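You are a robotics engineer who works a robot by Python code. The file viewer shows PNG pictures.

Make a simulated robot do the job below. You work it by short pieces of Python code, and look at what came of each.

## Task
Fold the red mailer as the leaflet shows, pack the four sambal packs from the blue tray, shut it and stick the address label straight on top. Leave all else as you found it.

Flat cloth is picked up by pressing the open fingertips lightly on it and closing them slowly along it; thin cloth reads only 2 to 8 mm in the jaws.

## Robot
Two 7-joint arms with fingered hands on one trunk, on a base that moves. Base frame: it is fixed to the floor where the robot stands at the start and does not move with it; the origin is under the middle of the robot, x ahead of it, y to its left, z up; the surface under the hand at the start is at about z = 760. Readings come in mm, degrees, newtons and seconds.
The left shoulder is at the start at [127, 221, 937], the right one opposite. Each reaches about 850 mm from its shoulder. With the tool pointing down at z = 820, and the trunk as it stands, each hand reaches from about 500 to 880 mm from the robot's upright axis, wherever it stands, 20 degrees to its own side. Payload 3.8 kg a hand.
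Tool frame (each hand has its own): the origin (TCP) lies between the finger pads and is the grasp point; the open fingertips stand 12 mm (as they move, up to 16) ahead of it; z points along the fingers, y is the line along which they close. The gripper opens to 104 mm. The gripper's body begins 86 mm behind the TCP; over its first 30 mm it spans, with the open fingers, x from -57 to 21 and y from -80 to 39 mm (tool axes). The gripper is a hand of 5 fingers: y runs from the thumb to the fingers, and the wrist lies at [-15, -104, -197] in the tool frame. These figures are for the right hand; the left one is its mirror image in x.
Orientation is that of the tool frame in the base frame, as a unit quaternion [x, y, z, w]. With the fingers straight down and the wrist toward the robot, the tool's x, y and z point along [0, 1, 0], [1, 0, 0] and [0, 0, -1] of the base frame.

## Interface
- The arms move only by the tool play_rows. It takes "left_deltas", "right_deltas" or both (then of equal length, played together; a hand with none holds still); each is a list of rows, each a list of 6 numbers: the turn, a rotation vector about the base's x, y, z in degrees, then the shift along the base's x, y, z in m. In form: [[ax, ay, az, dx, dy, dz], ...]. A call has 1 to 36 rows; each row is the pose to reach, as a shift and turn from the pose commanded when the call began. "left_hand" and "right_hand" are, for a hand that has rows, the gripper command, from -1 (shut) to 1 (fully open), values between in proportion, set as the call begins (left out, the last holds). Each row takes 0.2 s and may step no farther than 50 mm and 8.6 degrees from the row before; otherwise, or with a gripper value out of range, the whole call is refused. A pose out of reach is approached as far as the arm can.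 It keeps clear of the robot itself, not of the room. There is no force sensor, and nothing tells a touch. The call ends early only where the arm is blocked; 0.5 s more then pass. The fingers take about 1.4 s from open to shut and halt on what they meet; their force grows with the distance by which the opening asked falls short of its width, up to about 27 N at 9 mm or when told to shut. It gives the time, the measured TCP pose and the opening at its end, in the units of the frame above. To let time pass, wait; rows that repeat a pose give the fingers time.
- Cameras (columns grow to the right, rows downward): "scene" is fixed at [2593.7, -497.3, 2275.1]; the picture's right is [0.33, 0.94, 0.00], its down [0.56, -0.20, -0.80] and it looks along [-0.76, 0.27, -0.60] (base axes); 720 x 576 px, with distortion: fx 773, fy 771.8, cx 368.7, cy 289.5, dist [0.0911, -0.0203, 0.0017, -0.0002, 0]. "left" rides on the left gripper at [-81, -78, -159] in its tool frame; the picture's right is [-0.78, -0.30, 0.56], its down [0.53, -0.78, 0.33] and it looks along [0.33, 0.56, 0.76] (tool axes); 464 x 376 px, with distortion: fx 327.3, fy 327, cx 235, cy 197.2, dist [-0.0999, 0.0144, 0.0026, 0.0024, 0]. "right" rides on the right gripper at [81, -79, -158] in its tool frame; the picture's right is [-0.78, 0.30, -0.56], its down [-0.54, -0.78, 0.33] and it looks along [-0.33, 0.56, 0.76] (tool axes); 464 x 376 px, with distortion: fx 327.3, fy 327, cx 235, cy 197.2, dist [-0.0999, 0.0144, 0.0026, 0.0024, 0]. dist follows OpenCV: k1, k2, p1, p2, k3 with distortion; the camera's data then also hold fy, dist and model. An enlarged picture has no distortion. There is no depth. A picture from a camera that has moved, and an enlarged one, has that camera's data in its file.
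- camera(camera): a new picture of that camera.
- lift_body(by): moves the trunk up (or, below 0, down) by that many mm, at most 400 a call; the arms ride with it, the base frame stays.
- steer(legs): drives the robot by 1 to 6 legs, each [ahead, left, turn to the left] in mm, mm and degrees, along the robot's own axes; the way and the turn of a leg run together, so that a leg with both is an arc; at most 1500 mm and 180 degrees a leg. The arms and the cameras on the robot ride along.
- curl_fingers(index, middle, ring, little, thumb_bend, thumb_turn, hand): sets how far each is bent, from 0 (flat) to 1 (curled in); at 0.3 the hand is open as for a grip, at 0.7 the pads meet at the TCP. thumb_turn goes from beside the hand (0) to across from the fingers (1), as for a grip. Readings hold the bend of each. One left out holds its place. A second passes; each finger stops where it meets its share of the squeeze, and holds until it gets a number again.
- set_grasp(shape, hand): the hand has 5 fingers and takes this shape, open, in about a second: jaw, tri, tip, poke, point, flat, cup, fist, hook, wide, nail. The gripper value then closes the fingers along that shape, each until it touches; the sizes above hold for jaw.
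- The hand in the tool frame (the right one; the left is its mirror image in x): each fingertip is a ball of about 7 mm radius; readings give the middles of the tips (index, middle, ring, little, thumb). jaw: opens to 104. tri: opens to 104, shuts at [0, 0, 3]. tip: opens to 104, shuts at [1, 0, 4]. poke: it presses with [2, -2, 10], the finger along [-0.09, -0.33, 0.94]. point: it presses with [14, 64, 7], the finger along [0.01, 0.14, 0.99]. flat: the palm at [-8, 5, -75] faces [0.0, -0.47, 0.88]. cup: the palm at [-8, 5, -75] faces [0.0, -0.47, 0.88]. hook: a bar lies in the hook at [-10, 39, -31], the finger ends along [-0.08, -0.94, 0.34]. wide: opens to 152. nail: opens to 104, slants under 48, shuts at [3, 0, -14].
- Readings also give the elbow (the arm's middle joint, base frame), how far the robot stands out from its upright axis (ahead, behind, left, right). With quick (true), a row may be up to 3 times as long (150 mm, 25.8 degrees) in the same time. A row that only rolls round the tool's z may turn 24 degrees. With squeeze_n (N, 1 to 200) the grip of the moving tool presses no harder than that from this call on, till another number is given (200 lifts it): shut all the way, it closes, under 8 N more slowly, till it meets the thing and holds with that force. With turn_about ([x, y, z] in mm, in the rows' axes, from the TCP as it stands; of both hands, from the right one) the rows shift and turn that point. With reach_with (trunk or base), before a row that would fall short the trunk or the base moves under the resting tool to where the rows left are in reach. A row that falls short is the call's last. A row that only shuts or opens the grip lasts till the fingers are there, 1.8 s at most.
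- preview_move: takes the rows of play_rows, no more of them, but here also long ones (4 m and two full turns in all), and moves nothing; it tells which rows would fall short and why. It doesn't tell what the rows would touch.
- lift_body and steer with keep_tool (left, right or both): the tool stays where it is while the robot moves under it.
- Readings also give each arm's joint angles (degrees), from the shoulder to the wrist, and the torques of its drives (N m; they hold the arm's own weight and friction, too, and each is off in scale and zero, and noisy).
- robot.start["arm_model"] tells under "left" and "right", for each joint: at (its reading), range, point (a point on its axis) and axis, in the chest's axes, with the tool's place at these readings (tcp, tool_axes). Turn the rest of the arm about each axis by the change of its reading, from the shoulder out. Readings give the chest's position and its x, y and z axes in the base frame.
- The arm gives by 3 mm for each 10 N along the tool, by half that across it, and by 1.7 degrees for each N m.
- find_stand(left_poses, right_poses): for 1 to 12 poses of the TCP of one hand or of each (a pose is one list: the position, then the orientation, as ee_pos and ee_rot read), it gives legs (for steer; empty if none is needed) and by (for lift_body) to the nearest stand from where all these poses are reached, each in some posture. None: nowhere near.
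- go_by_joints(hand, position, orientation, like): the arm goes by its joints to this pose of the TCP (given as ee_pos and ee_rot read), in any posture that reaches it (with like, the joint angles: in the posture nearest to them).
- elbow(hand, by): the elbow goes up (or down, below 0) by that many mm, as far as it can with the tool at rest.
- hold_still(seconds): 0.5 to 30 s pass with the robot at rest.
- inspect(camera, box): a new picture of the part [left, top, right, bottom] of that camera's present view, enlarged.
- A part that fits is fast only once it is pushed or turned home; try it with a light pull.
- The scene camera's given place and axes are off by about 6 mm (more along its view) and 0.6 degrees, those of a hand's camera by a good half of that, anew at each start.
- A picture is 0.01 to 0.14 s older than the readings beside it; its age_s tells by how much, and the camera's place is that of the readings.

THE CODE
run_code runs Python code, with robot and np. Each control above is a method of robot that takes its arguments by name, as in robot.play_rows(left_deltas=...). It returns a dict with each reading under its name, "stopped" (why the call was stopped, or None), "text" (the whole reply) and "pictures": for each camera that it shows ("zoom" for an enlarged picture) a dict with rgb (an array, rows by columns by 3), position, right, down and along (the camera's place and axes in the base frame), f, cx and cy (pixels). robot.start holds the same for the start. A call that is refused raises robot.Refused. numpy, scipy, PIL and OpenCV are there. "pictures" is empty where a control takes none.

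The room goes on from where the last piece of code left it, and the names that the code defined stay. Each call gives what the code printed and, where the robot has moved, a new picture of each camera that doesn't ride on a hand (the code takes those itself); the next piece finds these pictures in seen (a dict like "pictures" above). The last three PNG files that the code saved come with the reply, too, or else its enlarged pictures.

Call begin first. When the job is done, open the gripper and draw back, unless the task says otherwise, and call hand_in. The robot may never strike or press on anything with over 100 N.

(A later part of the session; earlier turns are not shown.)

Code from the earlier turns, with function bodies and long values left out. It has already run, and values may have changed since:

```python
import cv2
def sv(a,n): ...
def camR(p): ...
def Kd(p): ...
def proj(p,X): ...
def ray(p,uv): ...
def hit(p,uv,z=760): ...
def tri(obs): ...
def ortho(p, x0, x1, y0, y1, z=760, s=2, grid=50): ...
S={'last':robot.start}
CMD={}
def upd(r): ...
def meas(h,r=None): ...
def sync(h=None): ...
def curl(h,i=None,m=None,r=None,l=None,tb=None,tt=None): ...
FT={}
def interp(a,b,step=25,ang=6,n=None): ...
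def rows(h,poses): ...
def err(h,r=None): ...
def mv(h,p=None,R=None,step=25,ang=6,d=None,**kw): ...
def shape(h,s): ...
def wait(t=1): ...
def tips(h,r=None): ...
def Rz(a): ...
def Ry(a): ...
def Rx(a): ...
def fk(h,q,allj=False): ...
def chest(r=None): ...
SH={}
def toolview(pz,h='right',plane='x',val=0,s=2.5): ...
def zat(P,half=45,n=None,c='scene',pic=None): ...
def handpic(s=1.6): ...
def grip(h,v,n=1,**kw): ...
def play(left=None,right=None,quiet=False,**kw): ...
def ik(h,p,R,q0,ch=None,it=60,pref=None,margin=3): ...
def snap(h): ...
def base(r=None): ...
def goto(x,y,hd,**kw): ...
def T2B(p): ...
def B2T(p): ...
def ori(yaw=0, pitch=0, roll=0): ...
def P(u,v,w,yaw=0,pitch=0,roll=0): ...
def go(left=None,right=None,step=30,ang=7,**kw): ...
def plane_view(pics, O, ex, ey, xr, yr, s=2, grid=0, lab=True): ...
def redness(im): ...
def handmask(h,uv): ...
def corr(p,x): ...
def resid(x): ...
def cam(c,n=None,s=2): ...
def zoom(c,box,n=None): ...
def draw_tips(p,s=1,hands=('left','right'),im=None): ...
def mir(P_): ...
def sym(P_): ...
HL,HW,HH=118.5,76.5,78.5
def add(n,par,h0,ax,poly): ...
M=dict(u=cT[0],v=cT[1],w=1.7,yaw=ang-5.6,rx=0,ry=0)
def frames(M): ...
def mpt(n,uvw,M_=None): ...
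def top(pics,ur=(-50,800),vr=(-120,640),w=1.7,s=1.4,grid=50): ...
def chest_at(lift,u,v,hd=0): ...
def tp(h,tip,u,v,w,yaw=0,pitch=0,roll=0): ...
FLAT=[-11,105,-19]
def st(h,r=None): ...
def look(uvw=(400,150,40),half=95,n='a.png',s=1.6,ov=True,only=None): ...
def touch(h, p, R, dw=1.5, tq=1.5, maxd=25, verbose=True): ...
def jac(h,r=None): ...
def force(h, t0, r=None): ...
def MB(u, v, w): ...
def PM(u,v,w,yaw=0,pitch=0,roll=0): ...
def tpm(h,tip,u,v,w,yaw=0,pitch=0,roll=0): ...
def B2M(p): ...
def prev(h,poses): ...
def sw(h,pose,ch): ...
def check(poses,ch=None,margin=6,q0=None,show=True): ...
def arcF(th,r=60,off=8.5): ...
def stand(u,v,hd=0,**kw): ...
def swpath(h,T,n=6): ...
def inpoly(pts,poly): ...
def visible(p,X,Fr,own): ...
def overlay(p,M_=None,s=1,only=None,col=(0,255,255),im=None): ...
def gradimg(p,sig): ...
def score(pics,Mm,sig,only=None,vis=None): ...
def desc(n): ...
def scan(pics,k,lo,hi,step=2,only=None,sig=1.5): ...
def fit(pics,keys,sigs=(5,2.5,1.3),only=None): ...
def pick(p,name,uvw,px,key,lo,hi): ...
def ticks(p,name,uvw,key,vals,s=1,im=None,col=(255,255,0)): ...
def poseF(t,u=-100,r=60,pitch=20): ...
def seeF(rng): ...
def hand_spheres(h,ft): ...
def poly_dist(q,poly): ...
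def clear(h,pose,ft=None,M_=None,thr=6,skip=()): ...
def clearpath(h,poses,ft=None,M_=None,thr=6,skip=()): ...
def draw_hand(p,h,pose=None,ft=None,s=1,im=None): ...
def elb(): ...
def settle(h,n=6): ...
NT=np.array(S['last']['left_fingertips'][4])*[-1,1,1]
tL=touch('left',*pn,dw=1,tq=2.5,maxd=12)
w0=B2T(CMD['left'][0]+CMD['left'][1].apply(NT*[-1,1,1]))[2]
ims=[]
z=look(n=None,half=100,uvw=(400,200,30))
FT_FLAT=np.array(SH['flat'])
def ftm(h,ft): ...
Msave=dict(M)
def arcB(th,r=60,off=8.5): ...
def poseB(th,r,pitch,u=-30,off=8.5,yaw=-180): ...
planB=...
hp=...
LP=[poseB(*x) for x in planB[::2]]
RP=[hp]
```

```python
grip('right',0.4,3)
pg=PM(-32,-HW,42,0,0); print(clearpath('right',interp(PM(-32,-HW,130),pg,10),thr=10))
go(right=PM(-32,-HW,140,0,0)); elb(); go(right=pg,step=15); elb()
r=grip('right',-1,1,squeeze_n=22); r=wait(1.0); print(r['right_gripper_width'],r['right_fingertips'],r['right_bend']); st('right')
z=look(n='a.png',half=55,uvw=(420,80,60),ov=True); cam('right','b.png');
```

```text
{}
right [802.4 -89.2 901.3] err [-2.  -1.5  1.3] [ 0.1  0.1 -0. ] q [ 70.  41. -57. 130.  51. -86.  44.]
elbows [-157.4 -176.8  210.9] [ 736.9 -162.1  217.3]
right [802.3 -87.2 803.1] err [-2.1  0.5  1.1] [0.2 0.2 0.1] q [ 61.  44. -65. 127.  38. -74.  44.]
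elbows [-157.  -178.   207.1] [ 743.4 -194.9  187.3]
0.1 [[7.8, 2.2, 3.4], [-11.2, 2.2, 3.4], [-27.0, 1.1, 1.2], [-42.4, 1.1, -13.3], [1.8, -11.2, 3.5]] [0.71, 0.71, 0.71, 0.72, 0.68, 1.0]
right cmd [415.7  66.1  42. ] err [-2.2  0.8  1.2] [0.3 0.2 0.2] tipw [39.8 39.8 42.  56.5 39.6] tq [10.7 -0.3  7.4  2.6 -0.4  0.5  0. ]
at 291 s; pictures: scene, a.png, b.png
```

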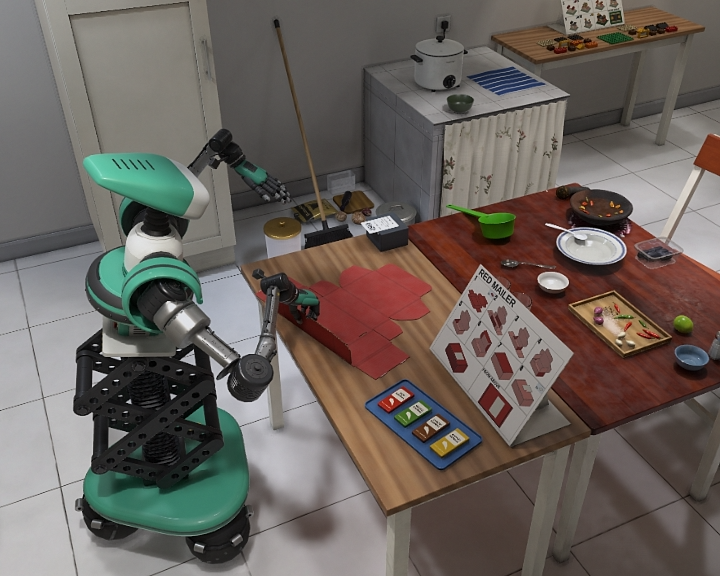

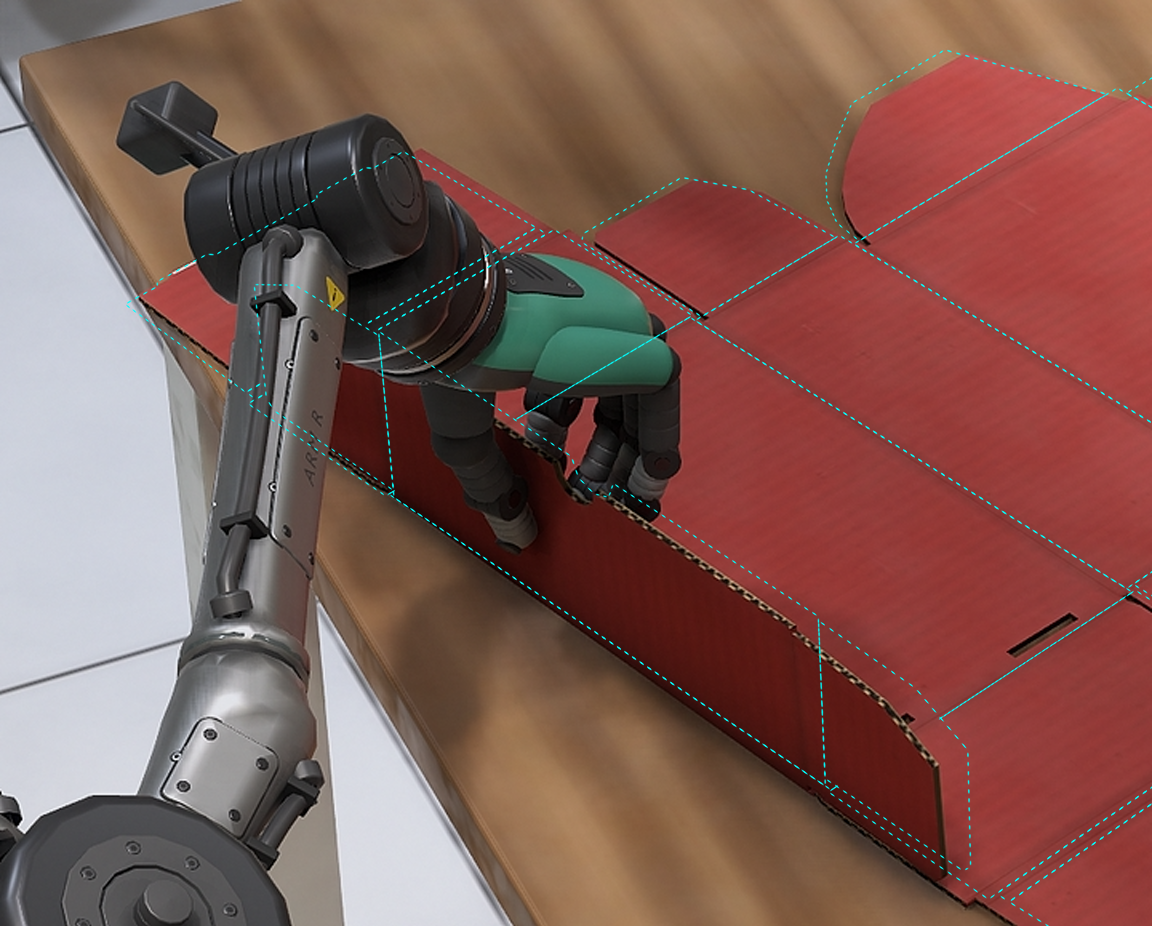

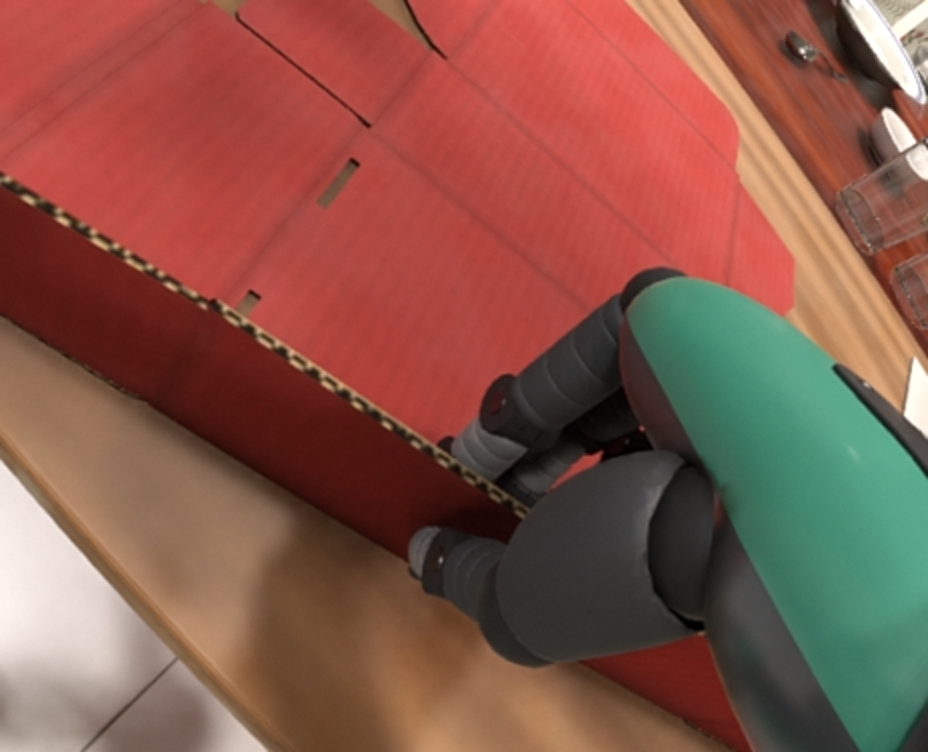

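```python
def mrel(pose,M0,M1):
    # carry a hand pose along with the mailer's move from M0 to M1
    Rr=Rz(M1['yaw']-M0['yaw']); c0=T2B([M0['u'],M0['v'],0]); c1=T2B([M1['u'],M1['v'],0])
    return (c1+Rr.apply(pose[0]-c0),Rr*pose[1])
def drag(h,u,v,yaw,step=10,ang=3):
    M0=dict(M); n=int(np.ceil(max(np.hypot(u-M['u'],v-M['v'])/step,abs(yaw-M['yaw'])/ang,1)))
    L=[mrel(CMD[h],M0,dict(u=M0['u']+(u-M0['u'])*t,v=M0['v']+(v-M0['v'])*t,yaw=M0['yaw']+(yaw-M0['yaw'])*t)) for t in np.arange(1,n+1)/n]
    r=play(**{h:L}); M.update(u=u,v=v,yaw=yaw); return r
mv('right',d=[0,0,1.5],quiet=True)
M['yaw']=18.5
drag('right',412,146,50); elb()
z=look(n=None,half=100,uvw=(380,200,30)); fit(z,['u','v','yaw'],sigs=(10,5,2)); sv(overlay(z,s=1.5),'a.png')
```

```text
right [838.8 -76.  805.3] err [-1.3  0.1  1.8] [0.2 0.4 0.2] q [ 65.  53. -64. 118.  71. -59.  -3.]
elbows [-159.2 -178.   205.1] [ 774.  -213.6  217.2]
{'u': 437.5, 'v': 152.4, 'yaw': 35.2}
at 295 s; pictures: scene, a.png
```

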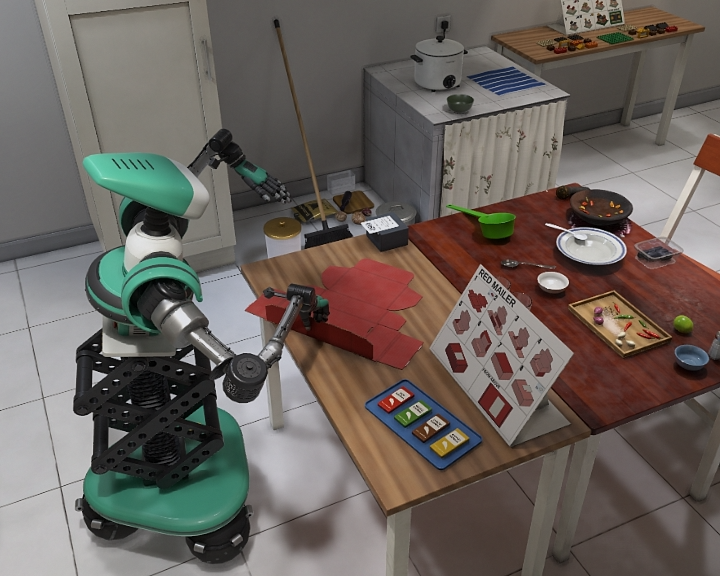

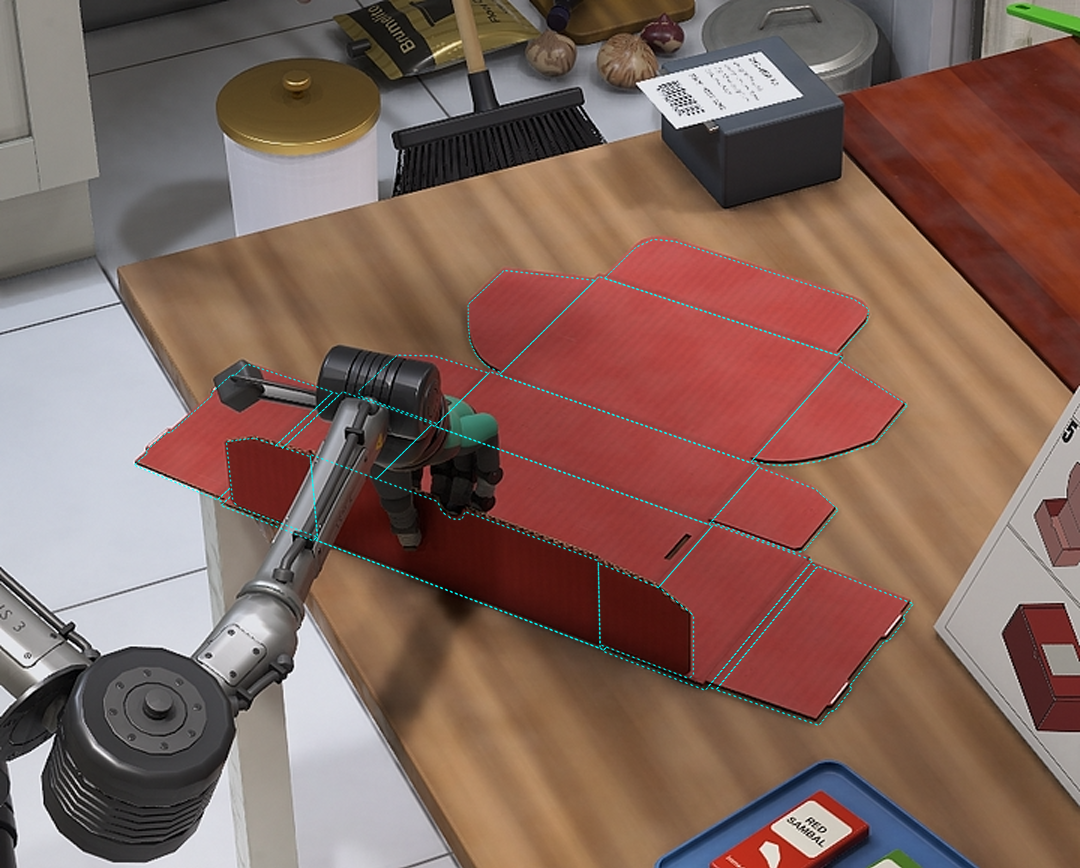

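```python
grip('right',-1,2,squeeze_n=200)
drag('right',405,138,50); 
z=look(n=None,half=100,uvw=(380,200,30)); fit(z,['u','v','yaw'],sigs=(10,5,2)); print(S['last']['right_fingertips'])
sv(overlay(z,s=1.5),'a.png')
```

```text
right [826.8 -85.2 803.3] err [-1.4  0.2 -0.2] [0.2 0.1 0.1] q [ 66.  50. -64. 114.  81. -62. -21.]
{'u': 402.6, 'v': 135.3, 'yaw': 52.6}
[[6.3, 4.4, 4.2], [-12.4, 0.2, 3.0], [-27.4, -1.0, -1.8], [-42.4, 1.1, -13.3], [0.3, -8.2, 2.1]]
at 297 s; pictures: scene, a.png
```

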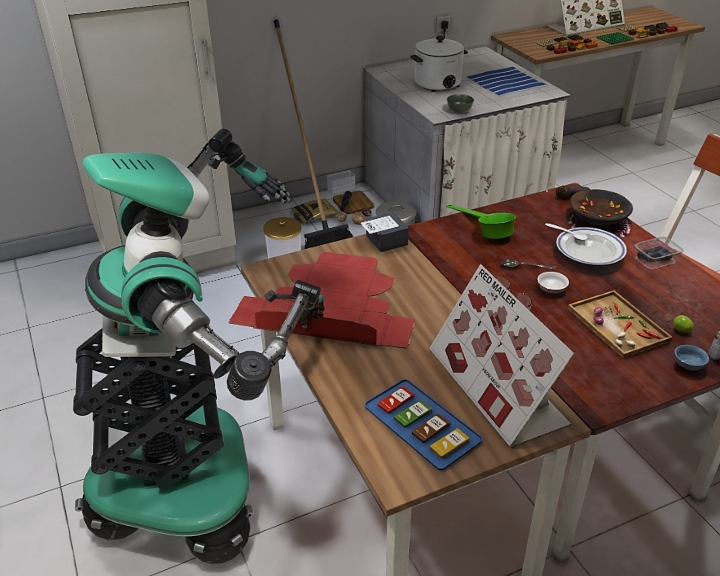

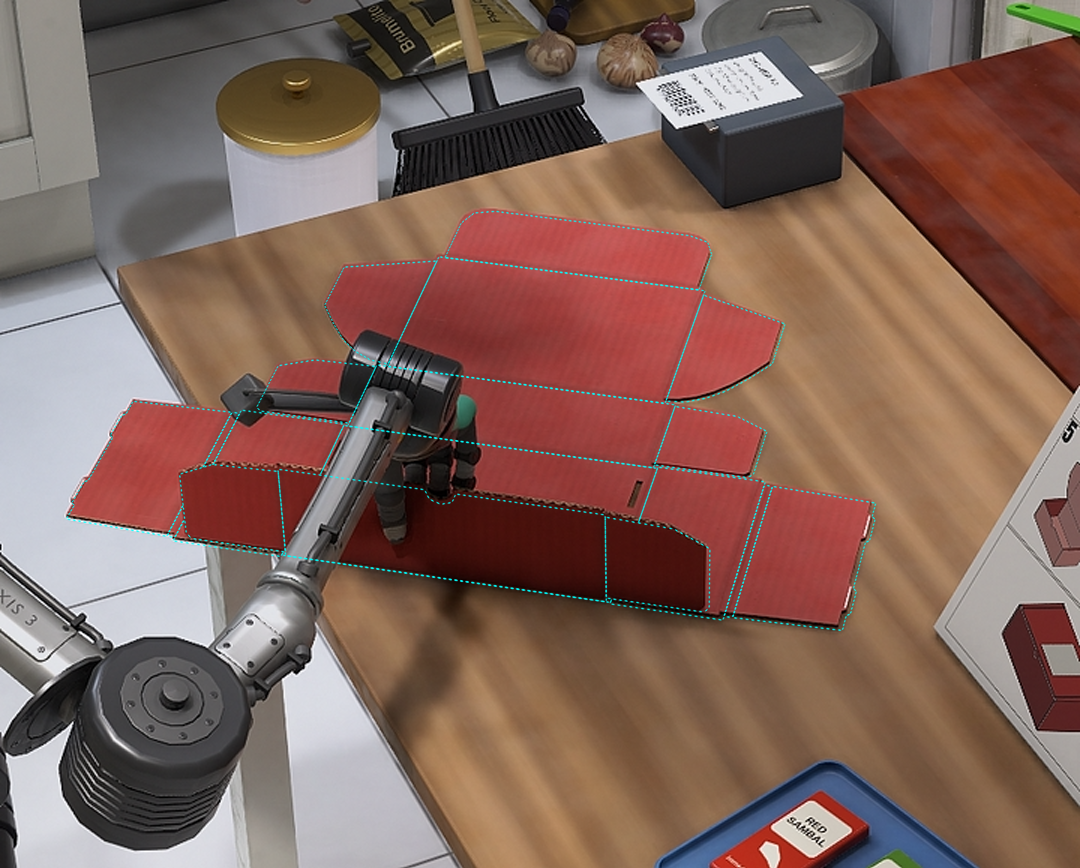

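```python
def seeM(uvw=None,half=100,keys=('u','v','yaw'),n='a.png',s=1.5,sigs=(10,5,2)):
    z=look(n=None,half=half,uvw=uvw or MB(0,60,30))
    if keys: fit(z,list(keys),sigs=sigs)
    if n: sv(overlay(z,s=s),n)
    return z
drag('right',375,148,76); elb(); seeM(n=None)
drag('right',300,150,90); elb(); seeM();
```

```text
right [820.  -53.1 803.8] err [-1.6 -0.3  0.3] [-0.3  0.2  0.1] q [ 70.  38. -63.  95.  95. -74. -53.]
elbows [-159.2 -178.   205.1] [ 726.6 -154.8  212.7]
{'u': 375.2, 'v': 149.9, 'yaw': 75.4}
right [755.4 -43.4 805.8] err [-0.3 -0.6  2.3] [-0.1 -0.1  0.2] q [ 76.  23. -67.  82.  97. -80. -64.]
elbows [-159.2 -178.   205.1] [ 666.5 -105.4  214.8]
{'u': 301.3, 'v': 144.4, 'yaw': 91.8}
at 301 s; pictures: scene, a.png
```

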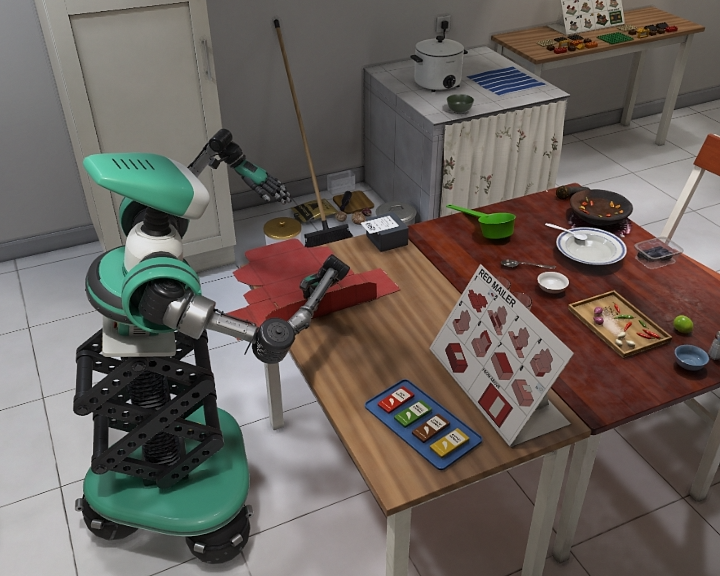

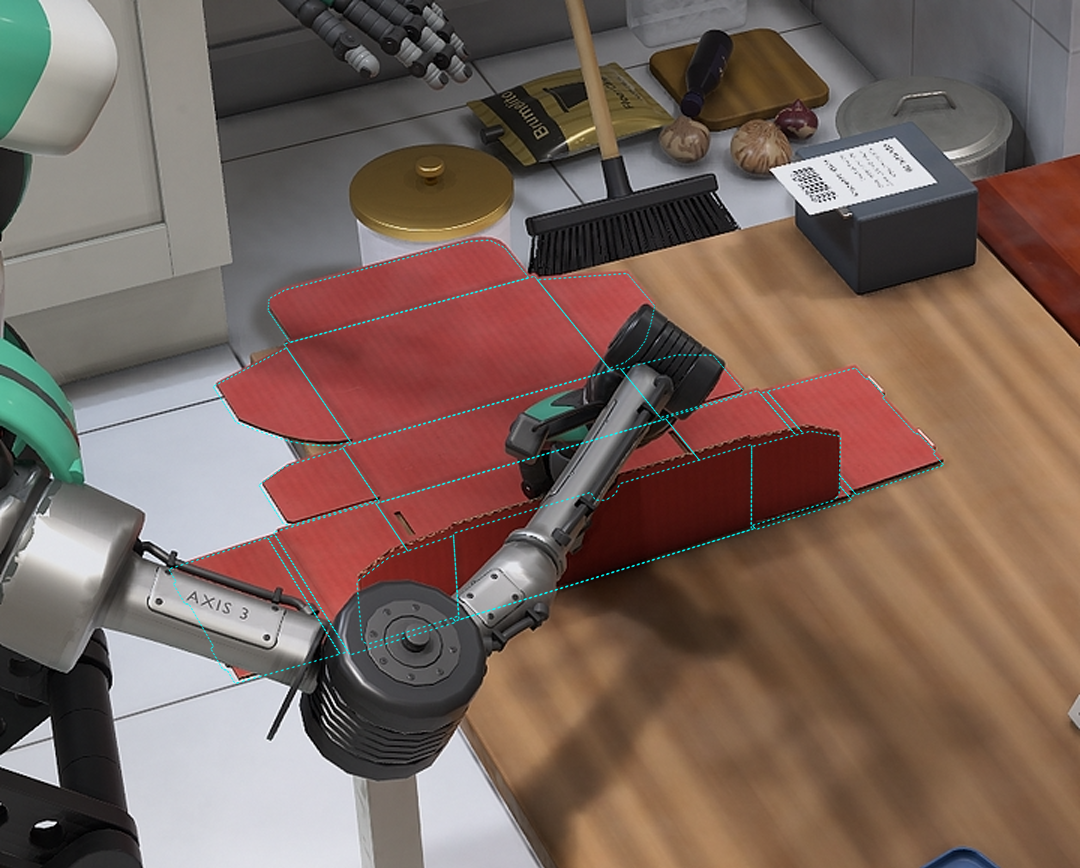

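```python
drag('right',196,146,91); elb()
grip('right',0.3,1); wait(.5); mv('right',d=[0,0,110],quiet=True)
seeM(n=None)
go(right=P(480,60,190,70,0),left=P(120,40,250,-60,5))
stand(150,-375,0); elb()
seeM();
```

```text
right [649.4 -55.8 803.6] err [-1.1 -1.9  0.1] [-0.1  0.1  0.1] q [ 78.   9. -70.  74.  93. -76. -56.]
elbows [-157.8 -175.4  208.5] [596.1 -74.5 217.1]
{'u': 222.8, 'v': 145.8, 'yaw': 106.3}
left [ 512.5 -148.8 1010.8] err [-0.9 -2.2  0.8] [0.1 0.  0.1] q [ 22.  59.  27. 136.  98. -96.  -5.]
right [868.4 -87.1 951.6] err [-0.6 -0.5  1.6] [ 0.1 -0.2 -0.2] q [ 79.  53. -52. 115.  99. -78. -22.]
base None [591.4, -556.7, 96.4] [520.0, 380.0, 556.0, 519.0]
stand [ 151.8 -376.2] 0.0
elbows [-328.5 -252.6  194.2] [ 589.1 -117.4  266.1]
{'u': 224.7, 'v': 135.6, 'yaw': 104.4}
at 312 s; pictures: scene, a.png
```

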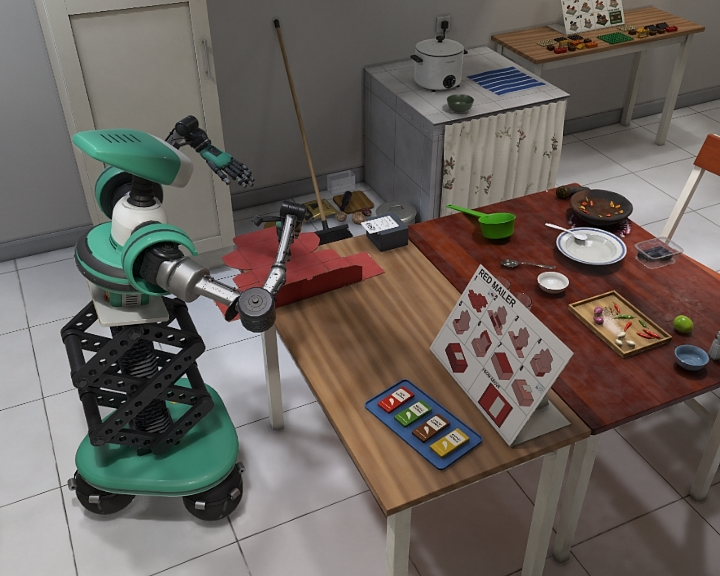

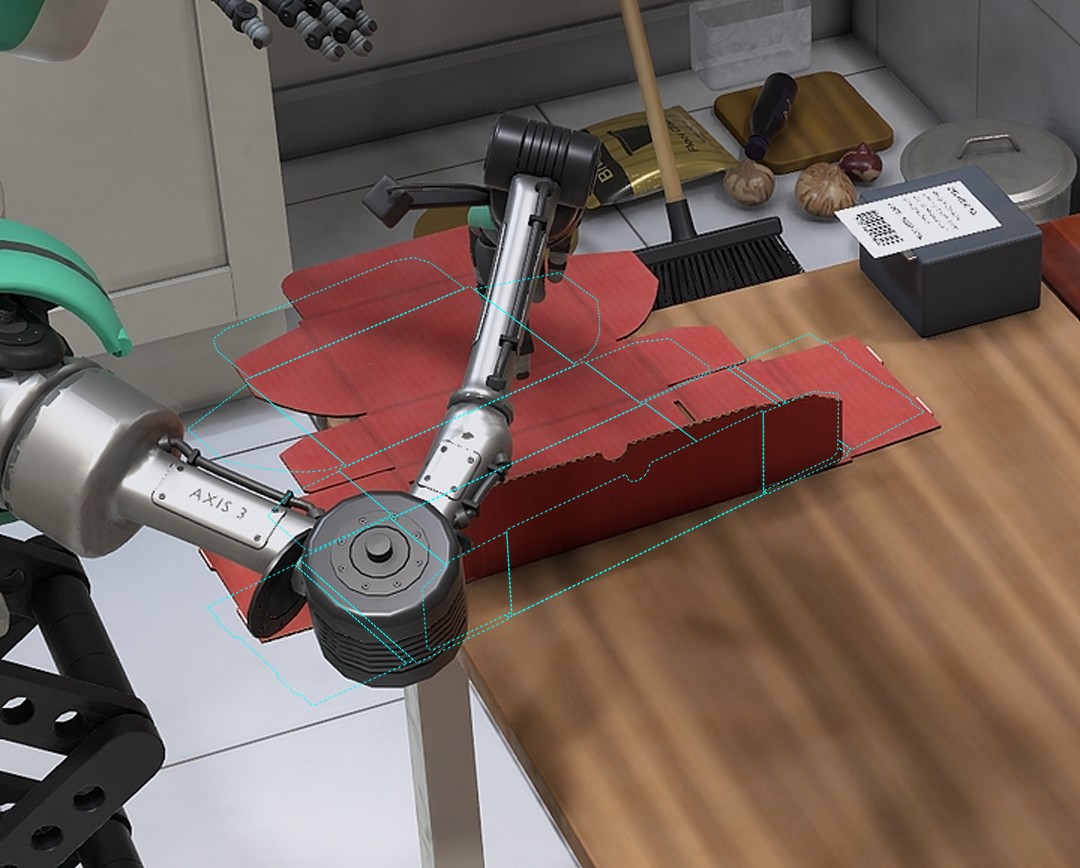

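```python
go(right=P(400,100,200,80,0),quiet=True)
def views(half=100,uvw=None,cams=('left','right')):
    V=[look(n=None,half=half,uvw=uvw or MB(0,40,50))]+[cam(c) for c in cams]; S['V']=V; return V
def show(V=None,n='a.png',ov=True,s=1.25):
    V=V or S['V']
    a=overlay(V[0],s=s) if ov else cv2.resize(V[0]['rgb'],None,fx=s,fy=s,interpolation=cv2.INTER_CUBIC)
    hs=[overlay(p,s=a.shape[0]/2/376) if ov else cv2.resize(p['rgb'],None,fx=a.shape[0]/2/376,fy=a.shape[0]/2/376) for p in V[1:]]
    if hs:
        b=np.vstack(hs); out=np.zeros((max(a.shape[0],b.shape[0]),a.shape[1]+b.shape[1],3),np.uint8); out[:a.shape[0],:a.shape[1]]=a; out[:b.shape[0],a.shape[1]:]=b; a=out
    sv(a,n)
M.update(u=196,v=150,yaw=92); V=views(); fit(V,['u','v','yaw'],sigs=(4,2,1.2),only=['base','F','EFR','EFL','SR','IR','B','EBR','EBL','SL']); fit(V,['lid'],sigs=(3,1.5),only=['lid','tuck','DL','DR']); show()
```

```text
{'u': 193.8, 'v': 146.5, 'yaw': 93.3}
{'lid': -0.2}
at 314 s; pictures: scene, a.png
```

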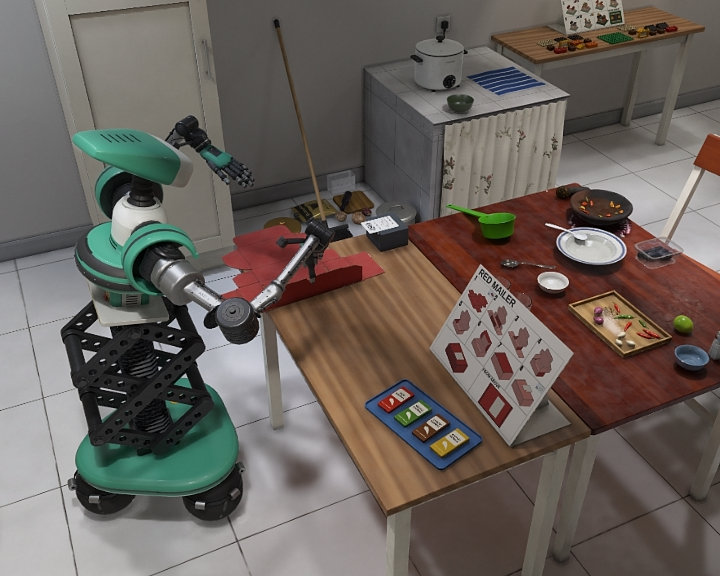

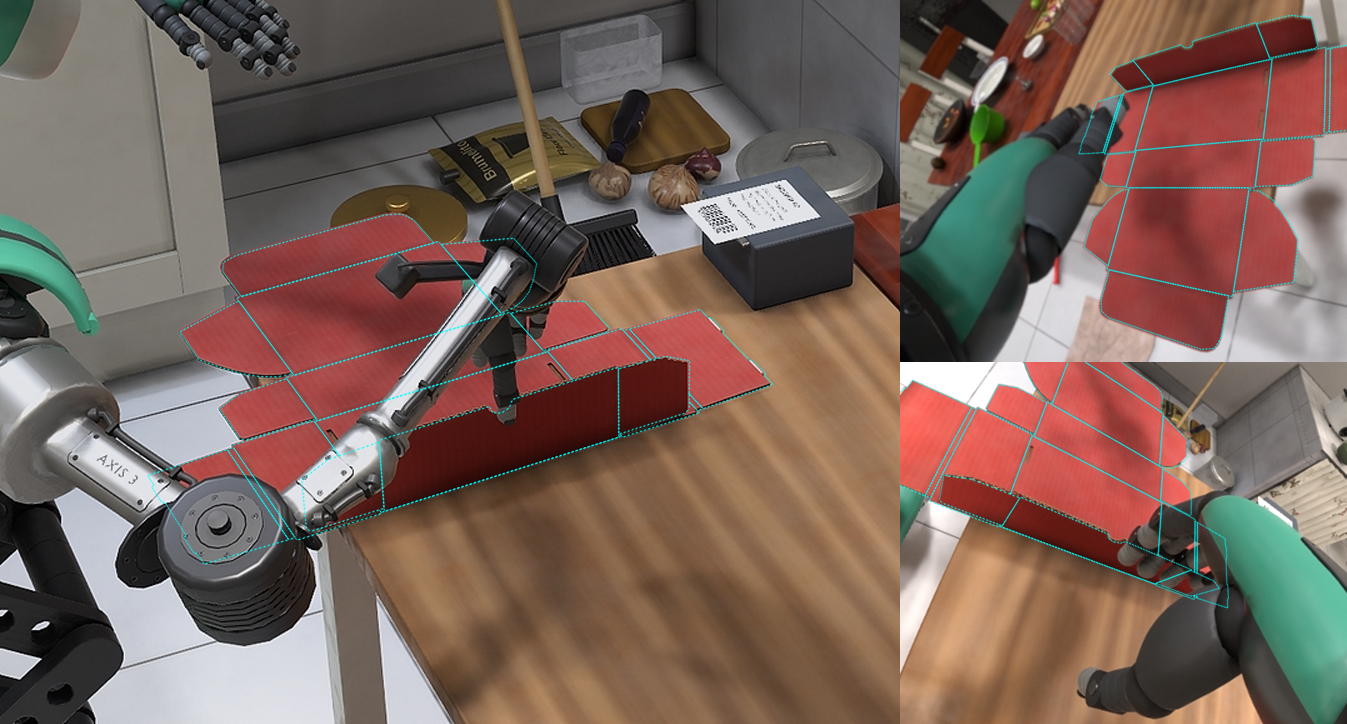

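```python
shape('right','flat'); curl('right',.2,.2,.2,.1,0,0); settle('right')
ft=np.array(S['last']['right_fingertips'])
best=[]
for pitch in range(-10,16,5):
  for v in range(-15,25,5):
    for roll in (0,):
      hp=tpm('right',ft[1],10,v,9.5,0,pitch,roll); c=clear('right',hp,ft,{**M,'B':137},thr=30,skip=('base','table'))
      best.append((min(c.values()) if c else 30,pitch,v,roll,min(c,key=c.get)))
print(sorted(best,reverse=True)[:6])
```

```text
right [0.2, 0.07, 0.19, 0.09, 0.0, 0.03] [[8.0, 73.0, -4.2], [-11.0, 95.3, -6.5], [-29.3, 74.4, -5.1], [-52.2, 69.9, -29.0], [106.7, -46.5, -91.5]]
[(1.0, 0, 20, 0, 'flange/tuck'), (0.3, 0, 10, 0, 'palm/F'), (0.2, 0, 15, 0, 'palm/F'), (-1.0, -5, -10, 0, 'little/F'), (-2.4, -5, -5, 0, 'flange/tuck'), (-3.4, -5, -15, 0, 'little/F')]
at 318 s; pictures: scene
```

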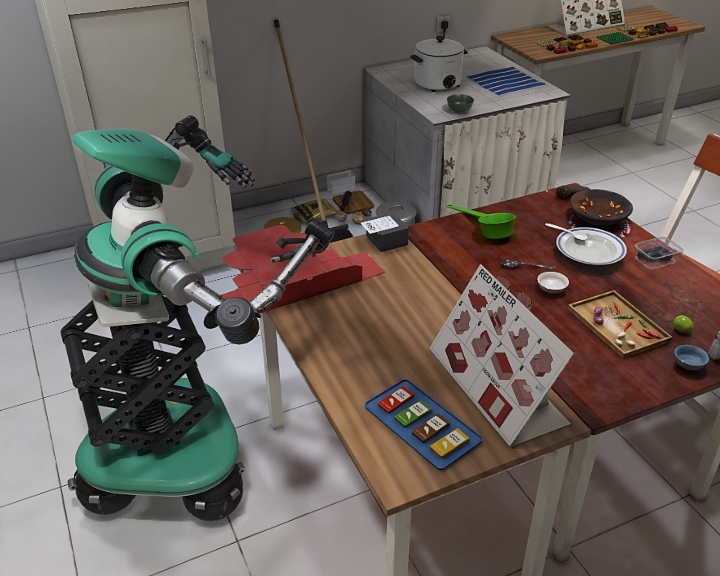

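```python
TH_OUT=np.array([106.7,-46.5,-91.5])
opts={'flat':FT_FLAT.copy(),'flat_out':np.r_[FT_FLAT[:4],[TH_OUT]],'wide_out':np.array([[6.8,82.8,-13.9],[-10.9,83.2,-13.1],[-28.6,83.1,-17.2],[-46.1,77.9,-38.2],TH_OUT]),'jaw_out':np.r_[np.array(SH['jaw'])[:4],[TH_OUT]]}
MB137={**M,'B':137}
for k,ft in opts.items():
    best=[]
    for yaw in (0,-20,-40,-60,-80,-90):
      for pitch in range(-10,26,5):
        for v in range(-15,25,10):
            u=10 if yaw>-50 else -60
            hp=tpm('right',ft[1],u,v,9.5,yaw,pitch); c=clear('right',hp,ft,MB137,thr=30,skip=('base','table','SL','PL','IL','SR','PR','IR'))
            best.append((min(c.values()) if c else 30,yaw,pitch,v,min(c,key=c.get) if c else ''))
    print(k,sorted(best,reverse=True)[:5])
```

```text
flat [(8.9, -90, 25, -15, 'little/F'), (6.2, -90, 20, -15, 'thumb/B'), (5.7, -80, 20, -5, 'palm/EFL'), (5.4, -80, 25, -5, 'palm/EFL'), (3.2, -80, 25, 5, 'thumb/EBL')]
flat_out [(13.4, -80, 25, 5, 'palm/EBL'), (8.9, -90, 25, -15, 'little/F'), (8.9, -90, 20, -15, 'little/F'), (7.6, -90, 25, -5, 'palm/EBL'), (7.4, -80, 20, 5, 'palm/EBL')]
wide_out [(6.6, -80, 25, -5, 'palm/EFL'), (2.6, -80, 25, 5, 'palm/EBL'), (2.0, -80, 20, -5, 'palm/DL'), (0.4, -90, 25, -15, 'thumb/EBL'), (-0.6, -80, 15, -15, 'palm/EFL')]
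jaw_out [(5.8, 0, 5, -15, 'palm/F'), (3.7, 0, 10, 5, 'middle/lid'), (3.6, 0, 5, -5, 'middle/lid'), (0.9, -20, 5, -15, 'wrist/tuck'), (0.2, 0, 10, -5, 'palm/F')]
at 318 s; pictures: none, as the robot has not moved
```

```python
shape('right','jaw'); grip('right',1,2); settle('right'); curl('right',tb=0,tt=0); settle('right')
ftR=np.array(S['last']['right_fingertips']); MID=ftR[1]
go(right=tpm('right',MID,5,30,90,0,2)); print(clearpath('right',interp(CMD['right'],tpm('right',MID,5,30,10,0,2),10),thr=10))
tRh=touch('right',*tpm('right',MID,5,30,15,0,2),dw=1.5,tq=12); st('right'); elb()
print(S['last']['left_fingertips'])
a1=tpm('left',FLAT,-30,420,150,-170,25); a2=tpm('left',FLAT,-30,410,-25,-180,45); a3=poseB(-8,135,48)
L=interp(CMD['left'],a1)+interp(a1,a2)+interp(a2,a3); print(clearpath('left',L,thr=15)); prev('left',[a1,a2,a3])
print([B2T(x[0]+x[1].apply([15,-104,-197])) for x in(a1,a2,a3)])
```

```text
right [0.3, 0.3, 0.3, 0.32, 0.34, 0.97] [[6.4, 59.3, 2.7], [-11.0, 59.0, 4.0], [-26.5, 58.8, -0.8], [-42.6, 58.1, -19.9], [0.0, -58.7, 1.3]]
right [0.3, 0.3, 0.3, 0.3, 0.03, 0.0] [[6.4, 59.3, 2.7], [-11.0, 59.0, 4.0], [-26.5, 58.8, -0.8], [-44.3, 57.3, -19.0], [106.9, -44.7, -89.0]]
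right [602.  -32.6 851.9] err [-2.6  0.9 -0. ] [-0.2 -0.1 -0.1] q [ 73.  40. -58.  92.  97. -77. -49.]
{'middle/base': 0.3, 'index/base': 1.6, 'ring/base': 5.1, 'middle/table': 3.0, 'index/table': 4.3, 'ring/table': 7.8}
[(np.float64(15.4), np.float64(0.7), np.float64(0.2)), (np.float64(13.9), np.float64(-0.2), np.float64(0.3)), (np.float64(12.4), np.float64(0.7), np.float64(-0.1)), (np.float64(10.9), np.float64(1.9), np.float64(2.9)), (np.float64(9.4), np.float64(2.1), np.float64(4.5)), (np.float64(7.9), np.float64(3.2), np.float64(6.6)), (np.float64(6.4), np.float64(4.4), np.float64(7.9)), (np.float64(4.9), np.float64(5.5), np.float64(9.9)), (np.float64(3.4), np.float64(5.9), np.float64(11.5)), (np.float64(1.9), np.float64(7.6), np.float64(14.9))]
right cmd [223.2 142.2   1.9] err [-1.7  1.2  7.7] [ 0.4  1.6 -0.2] tipw [10.5 10.6 14.2 32.5 94.8] tq [ 7.7 -0.1  2.6  0.4 -0.7 -0.2 -0.1]
elbows [-328.5 -252.6  194.2] [533.4 -99.7 192.2]
[[-11.6, 95.8, -24.8], [11.0, 105.5, -19.9], [33.3, 97.5, -24.4], [54.5, 76.0, -35.4], [-40.2, 57.4, -46.9]]
{'middle/table': 6.4}
left hand would fall short: row 2, 3 (row 2: joint 6 at its end (1 is at the shoulder); short by 69.0 mm and 7.0 degrees; another posture of the arm reaches the last pose; with reach_with the robot looks for a place from which the rows are in reach)
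[array([-482.2,   35.2,  223. ]), array([-487.2,   81. ,  -46.9]), array([-285. ,   92.7,  -62.4])]
at 334 s; pictures: scene
```

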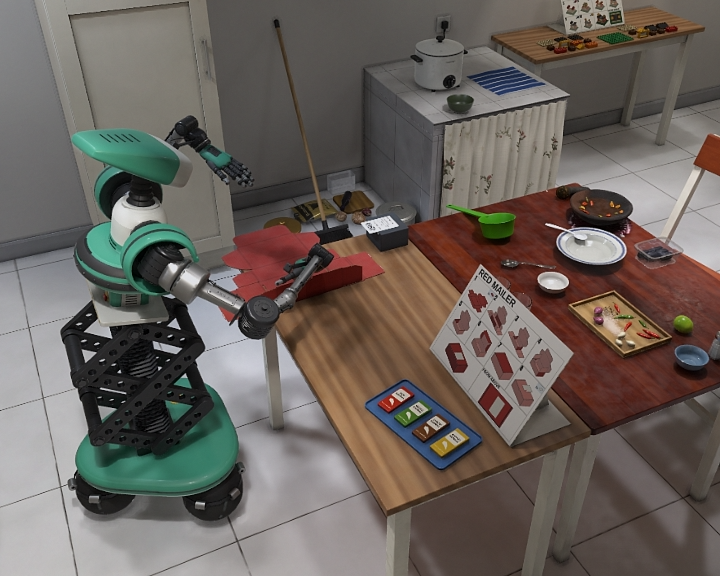

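```python
a1=tpm('left',FLAT,-200,235,130,-165,22); a1b=tpm('left',FLAT,-262,235,60,-170,32); a2=tpm('left',FLAT,-262,232,-26,-175,46); a2b=tpm('left',FLAT,-30,230,-26,-180,48); a3=poseB(-6,140,48)
W_=[CMD['left'],a1,a1b,a2,a2b,a3]; L=[x for i in range(5) for x in interp(W_[i],W_[i+1],20)]
print(clearpath('left',L,thr=15)); prev('left',W_[1:]); check({'left':W_[1:]},q0=S['last']['left_joint angles'])
```

```text
{'middle/lid': 14.7, 'middle/table': 12.3}
every row is in reach
   left [ -15.   13.   46.  137.   97. -108.  -64.] e 0.1 sw 284 elb [-157. -413.   68.]
   left [ -25.    4.   43.  126.   97. -109.  -89.] e 0.0 sw 337 elb [-112. -463.   83.]
   left [ -17.    8.   31.   95.   98. -109. -110.] e 0.0 sw 462 elb [-129. -424.   65.]
   left [  35.   20.   11.   40.   92. -107. -115.] e 0.3 sw 603 elb [-178. -172.   88.]
   left [  33.   19.   11.   45.   92. -106. -112.] e 0.0 sw 596 elb [-170. -181.   81.]
at 334 s; pictures: scene
```

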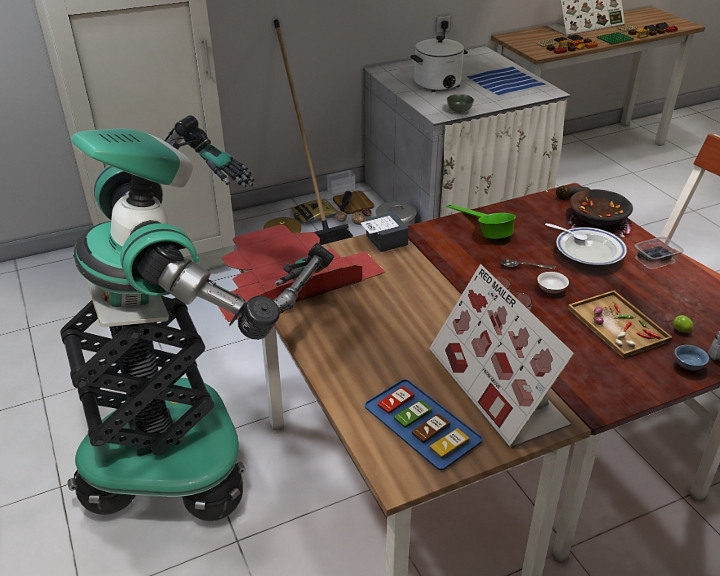

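```python
for w_ in W_[1:]: go(left=w_,step=25,quiet=True)
st('left'); elb()
tL=np.array(S['last']['left_joint torques'])
def seqB(plan,**kw):
    L=[];prev_=None
    for x in plan:
        if prev_ is None: L+=interp(CMD['left'],poseB(*x,**kw),10,4)
        else:
            n=int(np.ceil(max(abs(x[0]-prev_[0])/4,abs(x[1]-prev_[1])/8)))
            L+=[poseB(*(np.array(prev_)+(np.array(x)-np.array(prev_))*t),**kw) for t in np.arange(1,n+1)/n]
        prev_=x
    return L
play(left=seqB([(0,140,48),(10,132,46),(20,115,42)])); print(force('left',tL))
M['B']=20; views(); show(n='a.png')
play(left=seqB([(20,115,42),(30,95,36),(40,75,30),(50,62,25)])); print(force('left',tL))
M['B']=50; views(); show(n='b.png')
```

```text
left cmd [ -74.3   89.9 -112.8] err [0.  0.7 0.2] [-0.   0.   0.1] tipw [-24.8 -20.9 -23.8 -32.5 -38.5] tq [ 9.1  7.4  1.2  6.8  1.4 -0.6 -0.1]
elbows [-182.2 -185.    81.3] [535.5 -97.9 193.8]
left [ 332.1 -115.1  708.1] err [-0.6  0.5  0.1] [-0.1 -0.4  0.1] q [ 24.  23.   6.  71. 100. -98. -95.]
[-3.8 -2.2 -3.4]
left [ 372.1 -108.   745.5] err [-2.8  0.4  4.1] [ 0.7 -1.9  0. ] q [ 22.  25.  -0.  92.  88. -91. -77.]
[-5.5 -3.3  7.8]
at 347 s; pictures: scene, a.png, b.png
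```

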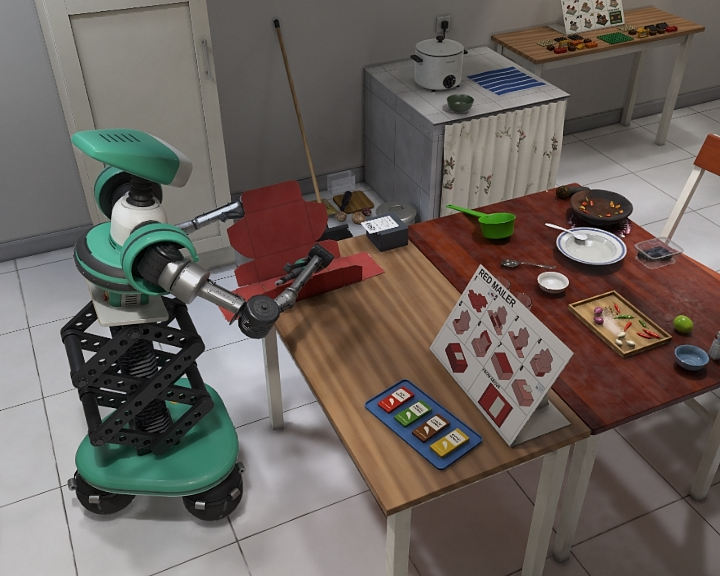

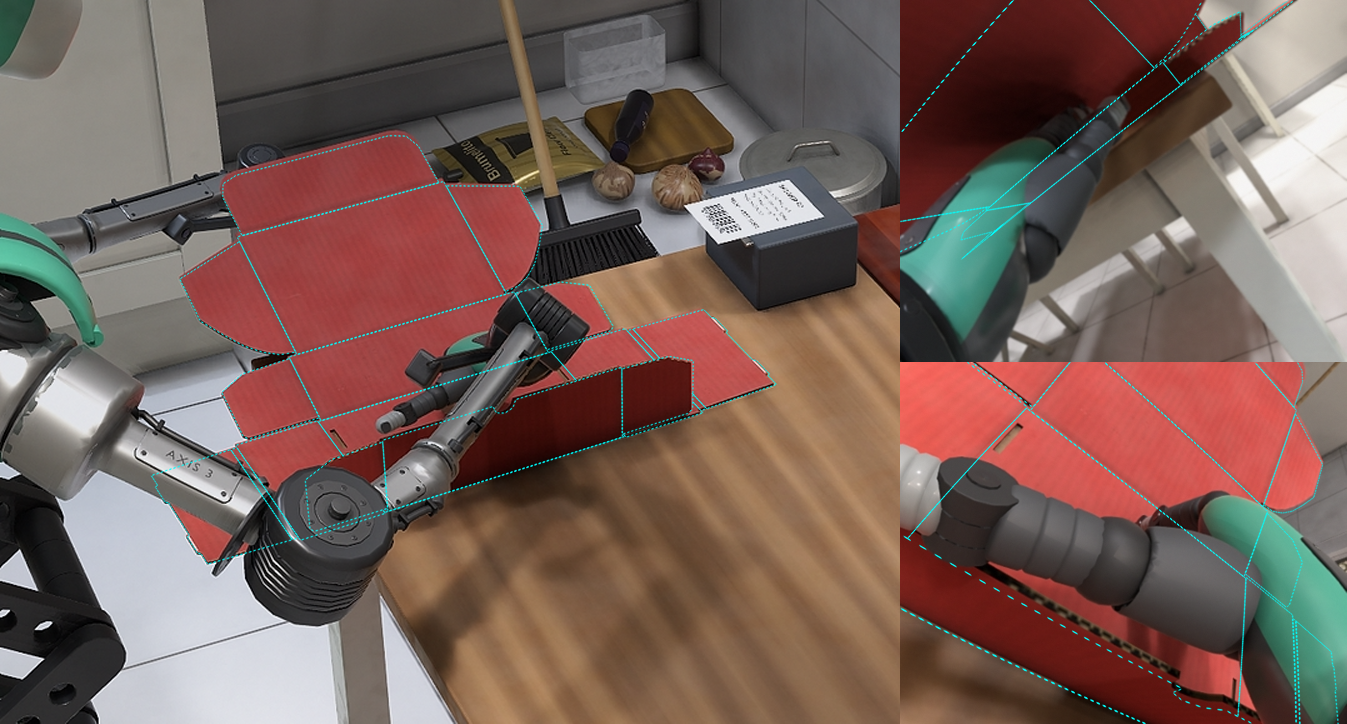

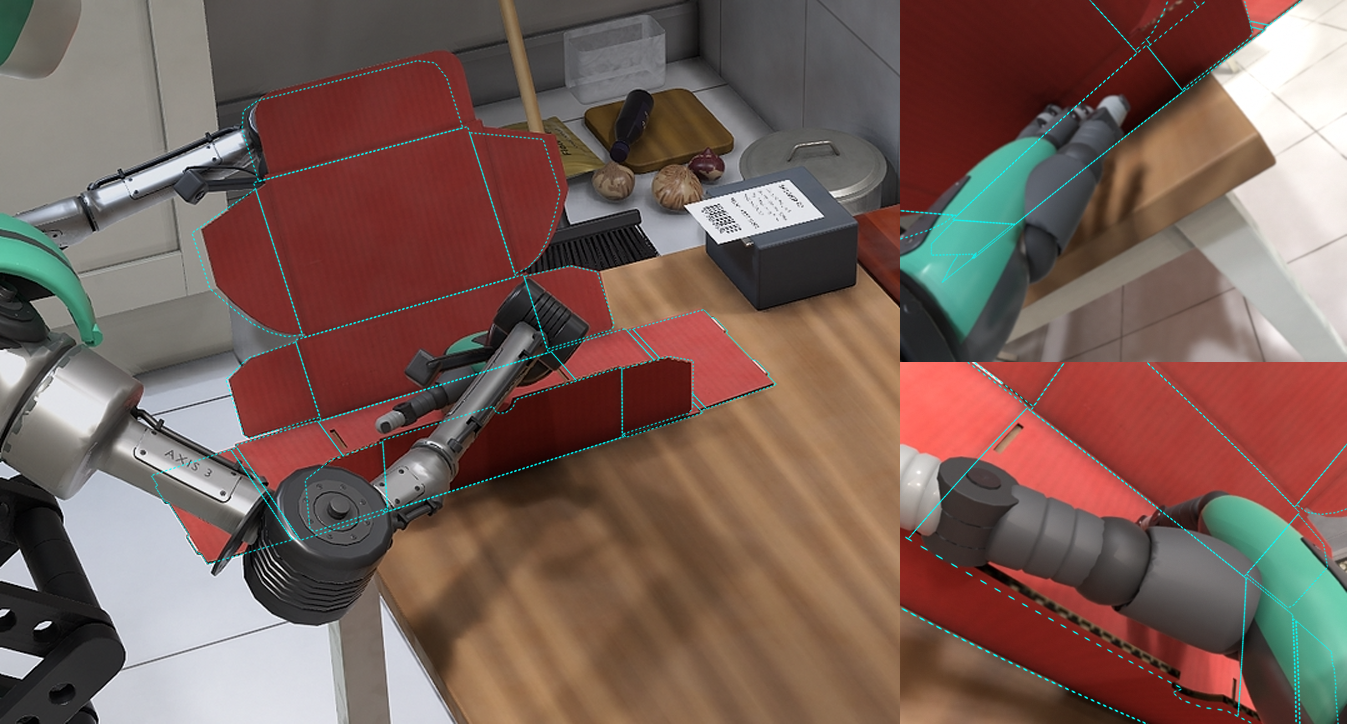

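```python
print(clear('right',meas('right'),None,{**M,'B':102},thr=25,skip=('base','table')))
play(left=seqB([(50,62,25),(70,61,20),(90,61,20),(102,61,18)])); print(force('left',tL))
M['B']=100; V=views(); fit(V[:1],['B','lid'],sigs=(5,2),only=['B','EBL','EBR','lid','DL','DR','tuck']); show(n='a.png')
play(left=seqB([(102,61,18),(70,61,20),(48,62,25)])); print(force('left',tL))
M['B']=64; V=views(); fit(V[:1],['B','lid'],sigs=(8,4,2),only=['B','EBL','EBR','lid','DL','DR','tuck']); show(n='b.png')
```

```text
{'palm/F': 23.2, 'thumb/F': 6.1, 'middle/B': 22.7, 'thumb/EFL': 8.3}
left [ 420.2 -100.   780.1] err [2.1 1.  8.2] [ 1.2 -2.6 -0. ] q [ 26.  24.  -7. 101.  81. -89. -65.]
[ 3.3 -5.7 16.4]
{'B': 101.9, 'lid': -0.8}
left [ 371.4 -107.9  751.4] err [-2.   0.7 11.6] [ 1.5 -4.2  0.6] q [ 22.  25.   1.  92.  91. -91. -78.]
[-5.5 -5.2 22.2]
{'B': 46.5, 'lid': 10.0}
at 354 s; pictures: scene, a.png, b.png
```

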